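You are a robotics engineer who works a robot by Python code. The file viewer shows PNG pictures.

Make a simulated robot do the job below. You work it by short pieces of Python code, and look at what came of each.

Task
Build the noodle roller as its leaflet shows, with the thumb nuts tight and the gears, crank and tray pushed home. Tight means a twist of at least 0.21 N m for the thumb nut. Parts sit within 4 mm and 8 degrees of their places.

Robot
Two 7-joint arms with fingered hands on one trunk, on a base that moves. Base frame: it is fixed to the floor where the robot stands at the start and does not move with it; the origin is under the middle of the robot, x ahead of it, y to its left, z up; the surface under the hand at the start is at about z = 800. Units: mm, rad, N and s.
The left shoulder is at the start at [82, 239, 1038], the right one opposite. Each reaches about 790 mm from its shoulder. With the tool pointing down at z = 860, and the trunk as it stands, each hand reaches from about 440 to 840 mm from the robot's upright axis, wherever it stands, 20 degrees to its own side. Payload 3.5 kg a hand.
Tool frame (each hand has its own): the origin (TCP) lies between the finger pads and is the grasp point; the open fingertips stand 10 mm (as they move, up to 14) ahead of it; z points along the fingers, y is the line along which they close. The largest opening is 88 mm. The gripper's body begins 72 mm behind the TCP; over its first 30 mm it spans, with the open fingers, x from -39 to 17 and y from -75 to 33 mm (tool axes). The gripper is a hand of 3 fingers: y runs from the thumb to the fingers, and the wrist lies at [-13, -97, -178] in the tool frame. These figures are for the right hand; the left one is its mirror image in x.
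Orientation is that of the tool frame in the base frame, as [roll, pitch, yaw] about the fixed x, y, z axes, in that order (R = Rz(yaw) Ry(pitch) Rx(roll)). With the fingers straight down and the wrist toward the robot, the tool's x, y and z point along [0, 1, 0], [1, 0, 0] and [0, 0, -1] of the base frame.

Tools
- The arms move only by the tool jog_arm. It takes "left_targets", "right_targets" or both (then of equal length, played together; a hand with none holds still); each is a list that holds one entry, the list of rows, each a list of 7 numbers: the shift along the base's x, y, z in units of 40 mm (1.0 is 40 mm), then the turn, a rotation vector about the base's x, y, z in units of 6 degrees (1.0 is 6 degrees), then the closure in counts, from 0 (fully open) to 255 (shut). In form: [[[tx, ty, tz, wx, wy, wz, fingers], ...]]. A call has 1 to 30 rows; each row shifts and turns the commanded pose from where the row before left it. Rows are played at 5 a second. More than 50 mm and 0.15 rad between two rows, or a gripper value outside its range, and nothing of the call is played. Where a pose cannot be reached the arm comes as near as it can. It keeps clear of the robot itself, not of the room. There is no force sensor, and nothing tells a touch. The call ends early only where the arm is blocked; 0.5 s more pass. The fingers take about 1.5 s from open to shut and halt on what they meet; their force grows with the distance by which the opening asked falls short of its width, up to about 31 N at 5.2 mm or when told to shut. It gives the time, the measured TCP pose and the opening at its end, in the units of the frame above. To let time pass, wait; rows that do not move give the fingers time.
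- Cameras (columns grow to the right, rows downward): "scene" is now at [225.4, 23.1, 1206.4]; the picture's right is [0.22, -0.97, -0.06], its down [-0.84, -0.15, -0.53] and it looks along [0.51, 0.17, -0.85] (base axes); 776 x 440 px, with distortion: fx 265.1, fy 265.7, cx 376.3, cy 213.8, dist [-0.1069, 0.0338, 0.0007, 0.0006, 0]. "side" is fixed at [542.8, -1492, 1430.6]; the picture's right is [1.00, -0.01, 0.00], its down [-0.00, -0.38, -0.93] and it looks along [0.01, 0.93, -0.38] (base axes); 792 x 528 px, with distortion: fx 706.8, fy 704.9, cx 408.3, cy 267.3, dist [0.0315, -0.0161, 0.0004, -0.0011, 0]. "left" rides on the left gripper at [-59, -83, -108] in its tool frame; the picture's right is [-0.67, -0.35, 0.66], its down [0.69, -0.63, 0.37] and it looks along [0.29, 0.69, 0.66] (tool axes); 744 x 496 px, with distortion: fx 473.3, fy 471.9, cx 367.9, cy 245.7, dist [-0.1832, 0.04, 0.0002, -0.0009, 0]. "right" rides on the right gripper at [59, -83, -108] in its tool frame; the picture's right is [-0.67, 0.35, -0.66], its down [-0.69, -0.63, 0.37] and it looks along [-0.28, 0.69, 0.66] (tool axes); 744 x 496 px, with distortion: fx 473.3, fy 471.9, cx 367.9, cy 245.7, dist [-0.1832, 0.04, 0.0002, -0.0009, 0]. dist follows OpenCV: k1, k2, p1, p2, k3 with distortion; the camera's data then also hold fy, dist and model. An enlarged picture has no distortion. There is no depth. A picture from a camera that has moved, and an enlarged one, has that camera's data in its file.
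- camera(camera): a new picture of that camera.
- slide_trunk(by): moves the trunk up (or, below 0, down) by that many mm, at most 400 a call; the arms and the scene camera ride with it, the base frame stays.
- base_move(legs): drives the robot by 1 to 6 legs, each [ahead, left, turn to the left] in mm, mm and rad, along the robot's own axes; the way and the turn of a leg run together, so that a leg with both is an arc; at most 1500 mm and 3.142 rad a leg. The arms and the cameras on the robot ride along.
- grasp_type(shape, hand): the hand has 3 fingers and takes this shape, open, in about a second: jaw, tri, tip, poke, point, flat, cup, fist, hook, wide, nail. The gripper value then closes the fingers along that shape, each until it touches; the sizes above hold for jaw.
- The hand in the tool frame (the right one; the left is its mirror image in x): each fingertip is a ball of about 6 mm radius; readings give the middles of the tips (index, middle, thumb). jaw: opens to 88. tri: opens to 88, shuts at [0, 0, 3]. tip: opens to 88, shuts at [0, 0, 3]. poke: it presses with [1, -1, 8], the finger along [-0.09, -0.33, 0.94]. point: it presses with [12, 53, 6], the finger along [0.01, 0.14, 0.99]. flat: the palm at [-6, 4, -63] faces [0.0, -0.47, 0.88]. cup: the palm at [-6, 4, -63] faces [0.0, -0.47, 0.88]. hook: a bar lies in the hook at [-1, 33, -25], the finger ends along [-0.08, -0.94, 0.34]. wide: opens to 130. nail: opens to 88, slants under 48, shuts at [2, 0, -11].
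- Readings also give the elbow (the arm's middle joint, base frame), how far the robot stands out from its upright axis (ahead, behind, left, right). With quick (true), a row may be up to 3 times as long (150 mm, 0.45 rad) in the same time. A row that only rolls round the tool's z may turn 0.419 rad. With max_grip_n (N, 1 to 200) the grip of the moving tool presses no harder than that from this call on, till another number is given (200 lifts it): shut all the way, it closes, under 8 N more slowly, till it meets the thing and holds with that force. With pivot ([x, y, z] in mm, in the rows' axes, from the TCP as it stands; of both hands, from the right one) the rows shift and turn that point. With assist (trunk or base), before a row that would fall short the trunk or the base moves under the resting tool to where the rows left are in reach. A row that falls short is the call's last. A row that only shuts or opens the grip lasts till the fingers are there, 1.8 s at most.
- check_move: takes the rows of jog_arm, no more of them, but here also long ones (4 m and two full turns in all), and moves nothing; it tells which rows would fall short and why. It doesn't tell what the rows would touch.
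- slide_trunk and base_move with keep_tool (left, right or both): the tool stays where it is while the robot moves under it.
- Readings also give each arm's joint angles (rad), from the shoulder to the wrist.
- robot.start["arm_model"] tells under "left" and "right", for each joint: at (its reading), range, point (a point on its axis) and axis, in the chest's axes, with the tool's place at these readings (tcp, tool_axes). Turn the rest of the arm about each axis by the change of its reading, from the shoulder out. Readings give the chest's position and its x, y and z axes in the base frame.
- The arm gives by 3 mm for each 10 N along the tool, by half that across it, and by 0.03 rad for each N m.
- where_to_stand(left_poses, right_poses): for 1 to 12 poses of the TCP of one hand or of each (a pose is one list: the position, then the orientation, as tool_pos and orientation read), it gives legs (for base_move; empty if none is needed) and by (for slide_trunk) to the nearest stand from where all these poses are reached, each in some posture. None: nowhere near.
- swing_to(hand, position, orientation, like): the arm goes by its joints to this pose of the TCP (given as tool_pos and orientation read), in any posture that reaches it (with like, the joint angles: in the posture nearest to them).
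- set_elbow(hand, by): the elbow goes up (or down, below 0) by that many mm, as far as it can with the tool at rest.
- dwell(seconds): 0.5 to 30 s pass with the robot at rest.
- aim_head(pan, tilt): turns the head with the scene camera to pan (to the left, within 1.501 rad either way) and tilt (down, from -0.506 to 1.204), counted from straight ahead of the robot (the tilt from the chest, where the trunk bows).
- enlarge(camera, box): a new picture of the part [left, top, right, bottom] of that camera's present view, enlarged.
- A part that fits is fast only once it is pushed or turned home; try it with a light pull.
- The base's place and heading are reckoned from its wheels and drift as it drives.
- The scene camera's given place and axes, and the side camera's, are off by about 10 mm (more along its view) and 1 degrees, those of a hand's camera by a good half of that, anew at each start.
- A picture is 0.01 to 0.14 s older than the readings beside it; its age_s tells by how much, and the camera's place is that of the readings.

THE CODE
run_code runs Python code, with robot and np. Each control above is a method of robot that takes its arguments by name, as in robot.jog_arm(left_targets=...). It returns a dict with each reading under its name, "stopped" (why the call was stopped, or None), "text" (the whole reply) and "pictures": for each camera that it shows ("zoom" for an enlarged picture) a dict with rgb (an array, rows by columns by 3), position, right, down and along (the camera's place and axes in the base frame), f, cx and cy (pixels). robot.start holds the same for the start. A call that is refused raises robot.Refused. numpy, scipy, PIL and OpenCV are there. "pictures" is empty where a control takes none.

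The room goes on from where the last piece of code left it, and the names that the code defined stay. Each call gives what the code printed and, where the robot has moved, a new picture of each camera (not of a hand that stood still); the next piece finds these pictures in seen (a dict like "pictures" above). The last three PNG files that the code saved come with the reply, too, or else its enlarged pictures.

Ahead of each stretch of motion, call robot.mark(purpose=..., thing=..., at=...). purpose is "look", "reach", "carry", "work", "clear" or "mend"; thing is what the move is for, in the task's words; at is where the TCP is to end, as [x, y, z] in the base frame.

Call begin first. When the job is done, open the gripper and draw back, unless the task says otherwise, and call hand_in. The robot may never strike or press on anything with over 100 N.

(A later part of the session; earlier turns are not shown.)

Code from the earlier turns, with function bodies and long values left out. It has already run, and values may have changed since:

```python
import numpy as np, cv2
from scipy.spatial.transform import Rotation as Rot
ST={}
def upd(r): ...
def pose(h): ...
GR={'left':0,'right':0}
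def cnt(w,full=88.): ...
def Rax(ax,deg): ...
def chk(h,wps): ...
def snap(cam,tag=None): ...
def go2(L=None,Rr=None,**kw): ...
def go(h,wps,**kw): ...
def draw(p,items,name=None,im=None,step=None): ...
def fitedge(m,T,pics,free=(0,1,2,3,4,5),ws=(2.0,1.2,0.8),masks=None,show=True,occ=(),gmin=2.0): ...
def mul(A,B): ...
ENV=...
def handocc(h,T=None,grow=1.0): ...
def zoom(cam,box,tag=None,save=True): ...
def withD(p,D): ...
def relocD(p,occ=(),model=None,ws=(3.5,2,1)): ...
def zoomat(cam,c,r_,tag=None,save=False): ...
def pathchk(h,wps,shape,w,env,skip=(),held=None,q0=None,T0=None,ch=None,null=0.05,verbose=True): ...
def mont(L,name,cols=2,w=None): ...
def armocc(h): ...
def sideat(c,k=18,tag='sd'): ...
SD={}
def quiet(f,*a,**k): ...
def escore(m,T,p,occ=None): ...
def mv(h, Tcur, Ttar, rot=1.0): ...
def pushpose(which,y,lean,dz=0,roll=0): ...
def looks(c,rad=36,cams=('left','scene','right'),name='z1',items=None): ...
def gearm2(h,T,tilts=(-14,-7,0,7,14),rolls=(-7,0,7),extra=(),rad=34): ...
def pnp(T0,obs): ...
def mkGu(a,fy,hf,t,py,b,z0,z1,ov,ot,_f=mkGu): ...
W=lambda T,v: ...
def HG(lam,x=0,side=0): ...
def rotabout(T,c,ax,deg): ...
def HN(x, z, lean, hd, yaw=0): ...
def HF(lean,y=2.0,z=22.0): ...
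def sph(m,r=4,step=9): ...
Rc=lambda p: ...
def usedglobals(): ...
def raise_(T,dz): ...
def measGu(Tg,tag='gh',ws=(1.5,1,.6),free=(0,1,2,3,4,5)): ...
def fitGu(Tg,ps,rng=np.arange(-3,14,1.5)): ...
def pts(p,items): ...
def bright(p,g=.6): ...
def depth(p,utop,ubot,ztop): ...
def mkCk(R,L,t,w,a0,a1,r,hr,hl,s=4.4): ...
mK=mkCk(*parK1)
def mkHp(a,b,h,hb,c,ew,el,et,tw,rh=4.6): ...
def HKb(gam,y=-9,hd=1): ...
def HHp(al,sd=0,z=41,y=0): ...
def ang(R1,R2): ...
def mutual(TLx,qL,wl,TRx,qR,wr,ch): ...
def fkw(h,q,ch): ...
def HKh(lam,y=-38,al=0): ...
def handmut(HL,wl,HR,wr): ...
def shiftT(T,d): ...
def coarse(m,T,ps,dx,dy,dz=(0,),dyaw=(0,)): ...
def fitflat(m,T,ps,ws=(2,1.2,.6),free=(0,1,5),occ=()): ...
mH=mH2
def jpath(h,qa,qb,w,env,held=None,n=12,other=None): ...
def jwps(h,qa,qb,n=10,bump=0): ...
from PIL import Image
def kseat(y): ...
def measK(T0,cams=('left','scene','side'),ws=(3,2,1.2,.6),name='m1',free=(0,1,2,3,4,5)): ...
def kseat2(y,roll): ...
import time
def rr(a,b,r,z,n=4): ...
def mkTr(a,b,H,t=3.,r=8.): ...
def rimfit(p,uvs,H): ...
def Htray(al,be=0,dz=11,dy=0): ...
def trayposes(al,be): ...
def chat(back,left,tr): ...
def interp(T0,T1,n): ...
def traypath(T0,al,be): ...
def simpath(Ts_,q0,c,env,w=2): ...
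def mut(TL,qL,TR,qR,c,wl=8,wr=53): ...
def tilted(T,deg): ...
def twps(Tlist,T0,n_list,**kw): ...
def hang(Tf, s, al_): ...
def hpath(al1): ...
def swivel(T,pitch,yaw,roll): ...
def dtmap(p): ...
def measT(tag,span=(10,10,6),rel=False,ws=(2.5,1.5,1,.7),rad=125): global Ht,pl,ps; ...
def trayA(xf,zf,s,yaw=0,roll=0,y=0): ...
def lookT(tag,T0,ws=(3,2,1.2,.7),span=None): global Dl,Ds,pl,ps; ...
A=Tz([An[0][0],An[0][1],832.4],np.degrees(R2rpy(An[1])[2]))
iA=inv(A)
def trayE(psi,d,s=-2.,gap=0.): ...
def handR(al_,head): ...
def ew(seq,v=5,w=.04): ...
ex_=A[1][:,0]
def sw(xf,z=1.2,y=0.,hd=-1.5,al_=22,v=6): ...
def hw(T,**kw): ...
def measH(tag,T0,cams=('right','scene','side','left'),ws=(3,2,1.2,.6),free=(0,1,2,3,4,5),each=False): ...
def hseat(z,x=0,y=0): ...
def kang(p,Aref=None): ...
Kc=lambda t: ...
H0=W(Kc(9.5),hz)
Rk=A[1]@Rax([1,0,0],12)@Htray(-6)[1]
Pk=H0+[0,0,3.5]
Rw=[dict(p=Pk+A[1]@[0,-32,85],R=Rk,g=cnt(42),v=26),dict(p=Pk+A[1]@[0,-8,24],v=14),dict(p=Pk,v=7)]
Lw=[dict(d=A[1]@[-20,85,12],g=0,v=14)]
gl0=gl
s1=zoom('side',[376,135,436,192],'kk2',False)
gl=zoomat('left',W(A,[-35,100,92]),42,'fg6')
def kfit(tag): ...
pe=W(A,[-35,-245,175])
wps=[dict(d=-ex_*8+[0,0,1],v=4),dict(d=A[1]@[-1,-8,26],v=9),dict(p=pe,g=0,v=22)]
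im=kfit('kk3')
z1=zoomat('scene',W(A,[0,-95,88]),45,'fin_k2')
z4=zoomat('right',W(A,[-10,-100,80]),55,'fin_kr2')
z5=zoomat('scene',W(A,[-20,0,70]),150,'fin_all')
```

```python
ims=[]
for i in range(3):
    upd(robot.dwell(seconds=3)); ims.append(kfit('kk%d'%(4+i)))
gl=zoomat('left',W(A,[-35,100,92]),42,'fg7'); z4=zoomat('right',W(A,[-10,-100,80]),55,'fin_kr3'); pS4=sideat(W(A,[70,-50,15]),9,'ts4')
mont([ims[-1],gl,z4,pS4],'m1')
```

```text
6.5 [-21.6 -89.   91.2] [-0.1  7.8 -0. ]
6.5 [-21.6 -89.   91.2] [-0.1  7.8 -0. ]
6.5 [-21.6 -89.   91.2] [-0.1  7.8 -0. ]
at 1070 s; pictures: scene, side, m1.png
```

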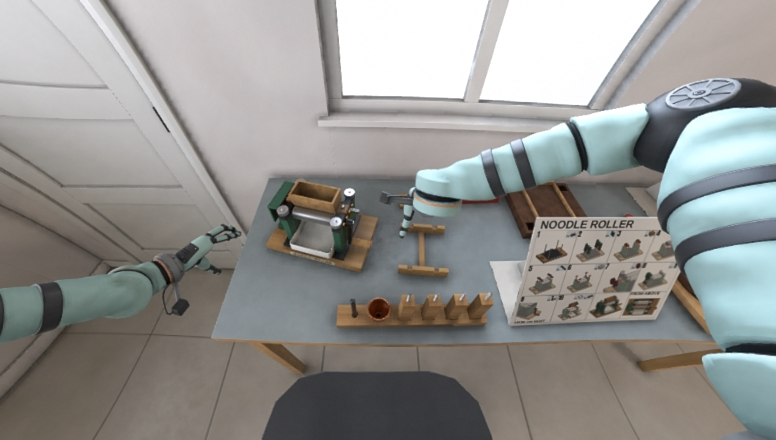

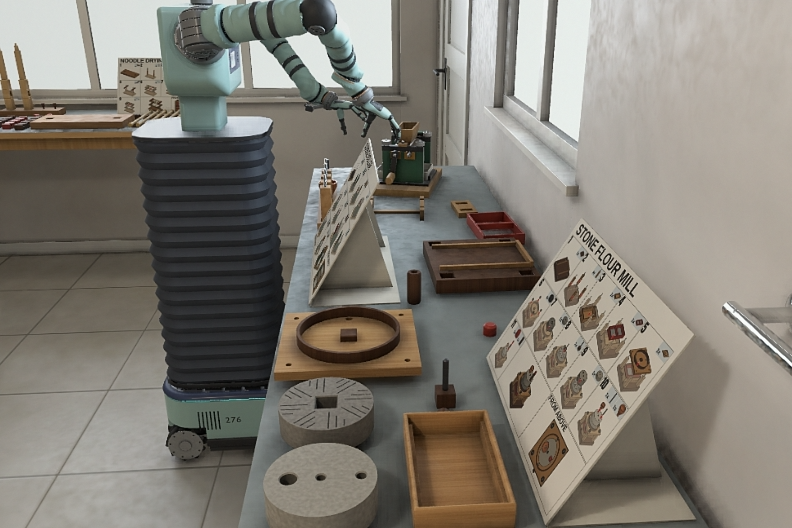

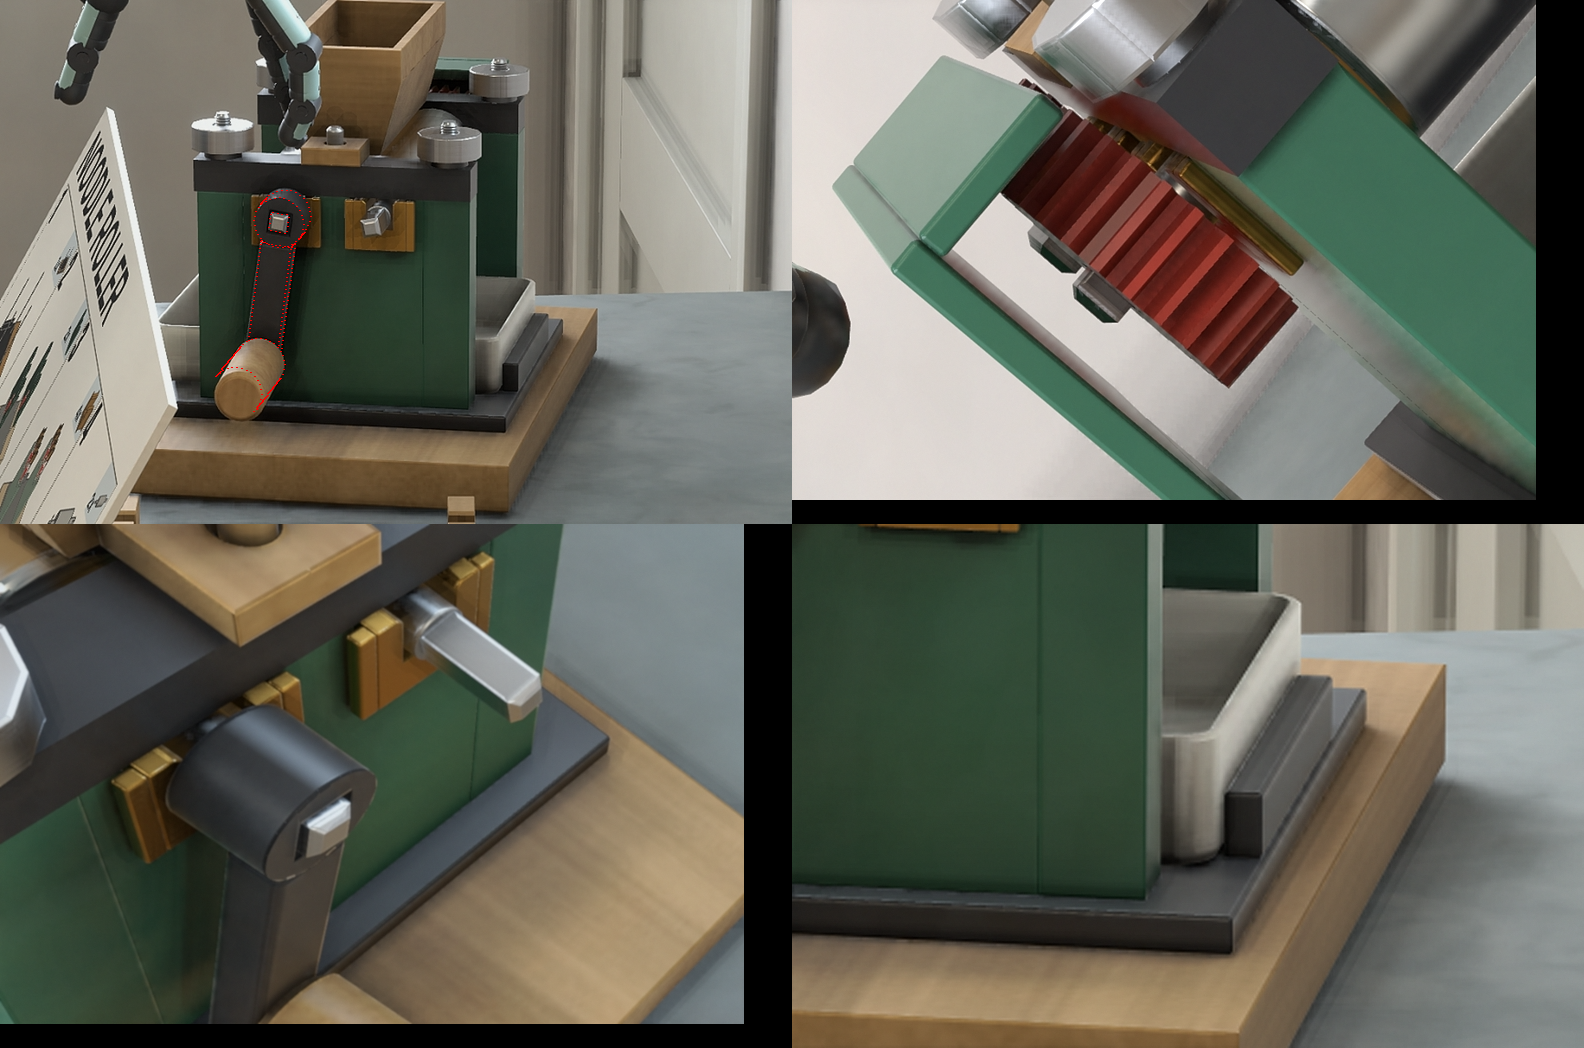

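```python
print(ST['left_width'],ST['right_width'],GR,ST['left_fingertips'],ST['right_fingertips'])
def grab(): return [zoom('scene',[200,160,520,345],'d1',False),zoom('side',[300,110,620,330],'d2',False),snap('left','d3'),snap('right','d4')]
a1=grab(); time.sleep(1.2); a2=grab(); ims=[]
for p_,q_ in zip(a1,a2):
    d=np.abs(cv2.GaussianBlur(p_['rgb'].astype(np.float32),(0,0),1.2)-cv2.GaussianBlur(q_['rgb'].astype(np.float32),(0,0),1.2)*p_['rgb'].mean()/q_['rgb'].mean()).max(2)
    print(d.max().round(1),np.unravel_index(d.argmax(),d.shape)); ims.append(Image.fromarray(np.clip(d*10,0,255).astype(np.uint8)).convert('RGB'))
mont(ims,'m1')
```

```text
81.5 83.3 {'left': 0.0, 'right': 0.0} [[-5.3, 49.2, 1.7], [9.3, 48.5, 3.1], [0.5, -49.8, 1.6]] [[4.4, 50.2, 1.8], [-9.3, 50.6, 3.8], [0.0, -49.8, 1.2]]
7.2 (np.int64(108), np.int64(375))
4.2 (np.int64(19), np.int64(235))
18.7 (np.int64(283), np.int64(462))
15.7 (np.int64(129), np.int64(101))
at 1073 s; pictures: m1.png
```

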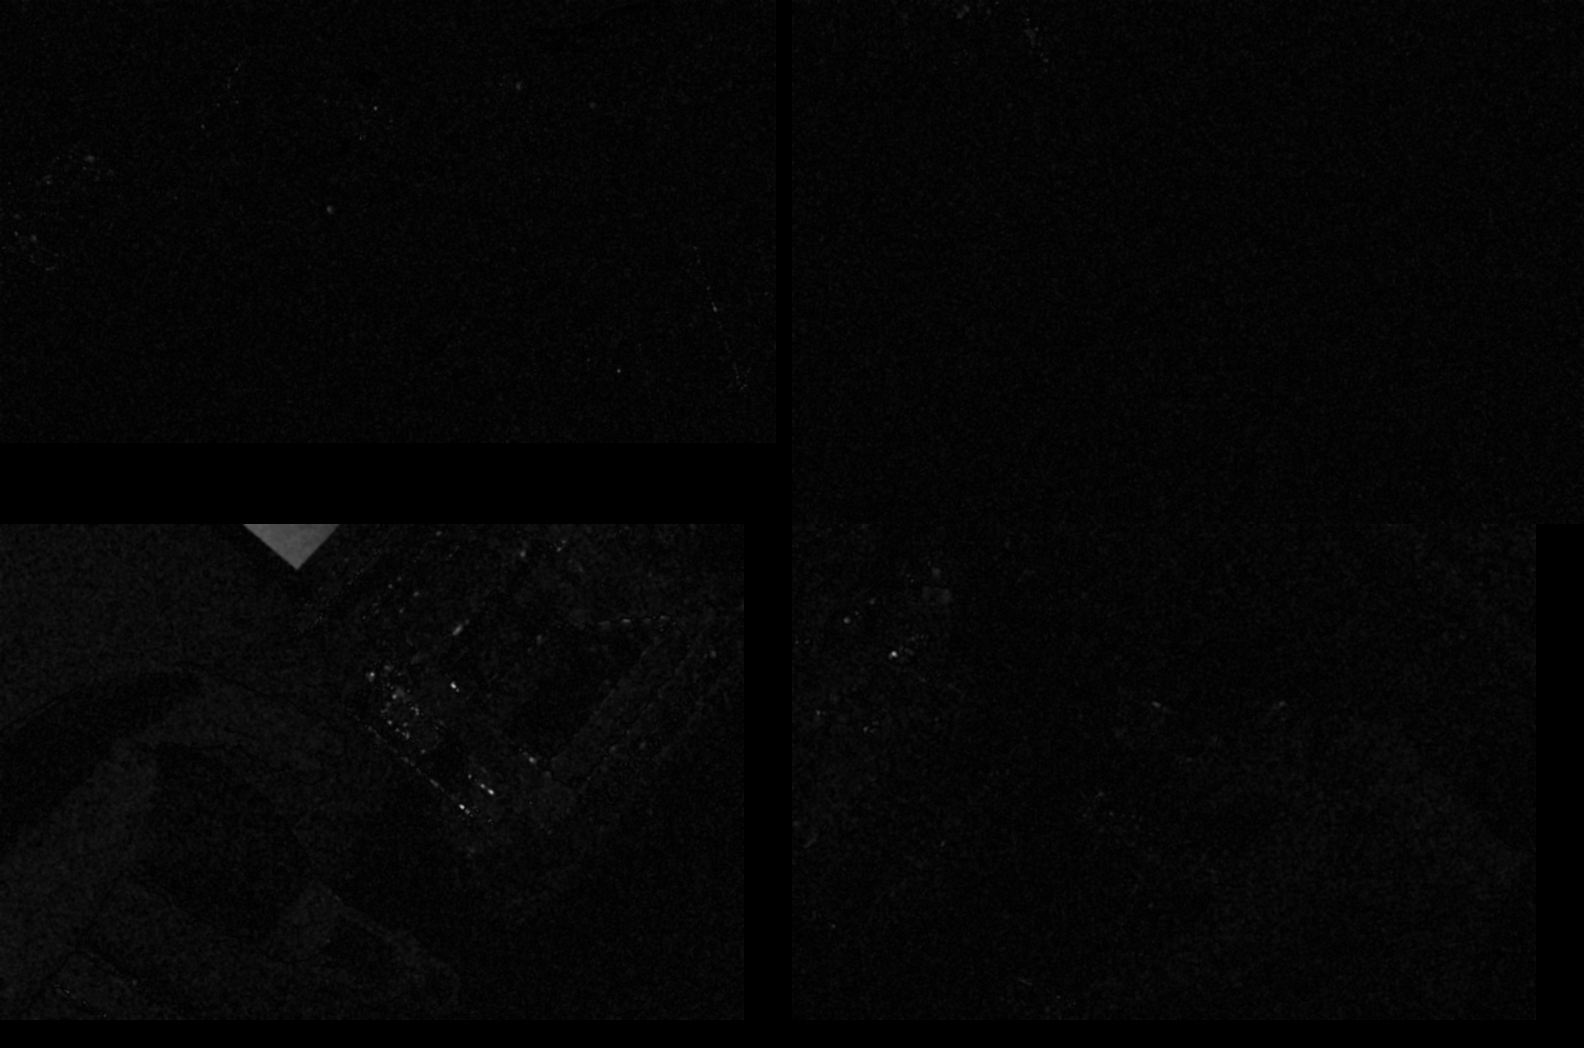

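```python
n=snap('side','sd_end'); f0=robot.start['pictures']['side']
crop=lambda p: Image.fromarray(p['rgb'][130:528,240:740]).resize((1000,796),Image.BICUBIC)
mont([crop(f0),crop(n)],'m1')
```

```text
at 1075 s; pictures: m1.png
```

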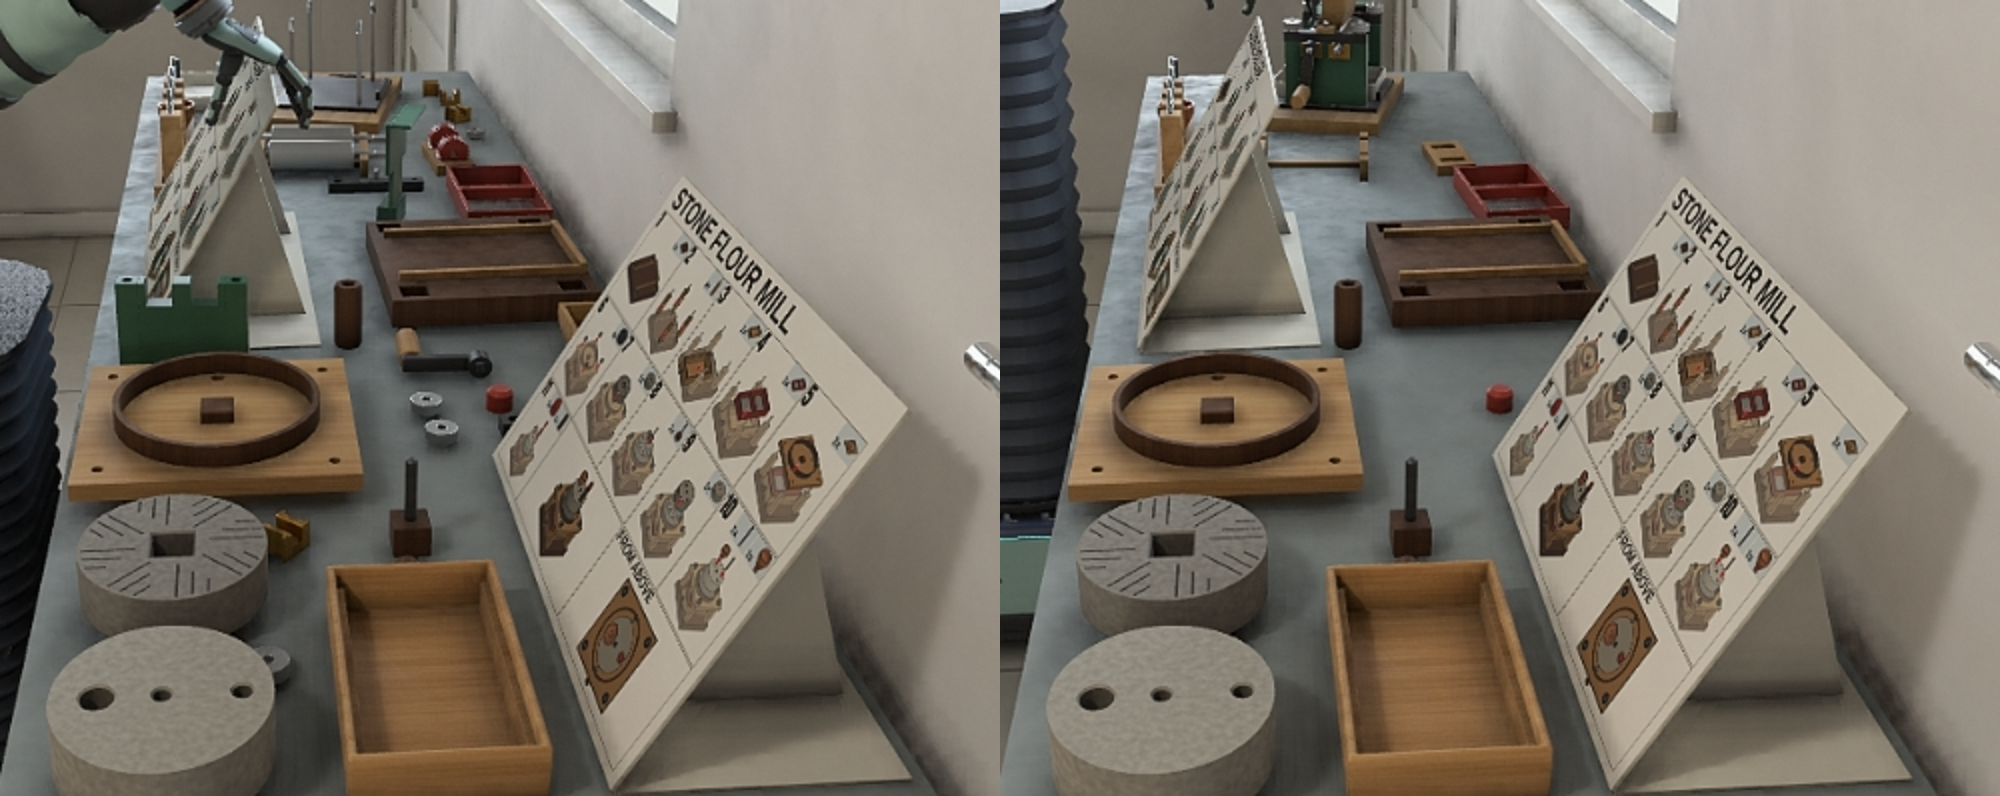

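Request:
hand_in()

```text
Handed in.
```

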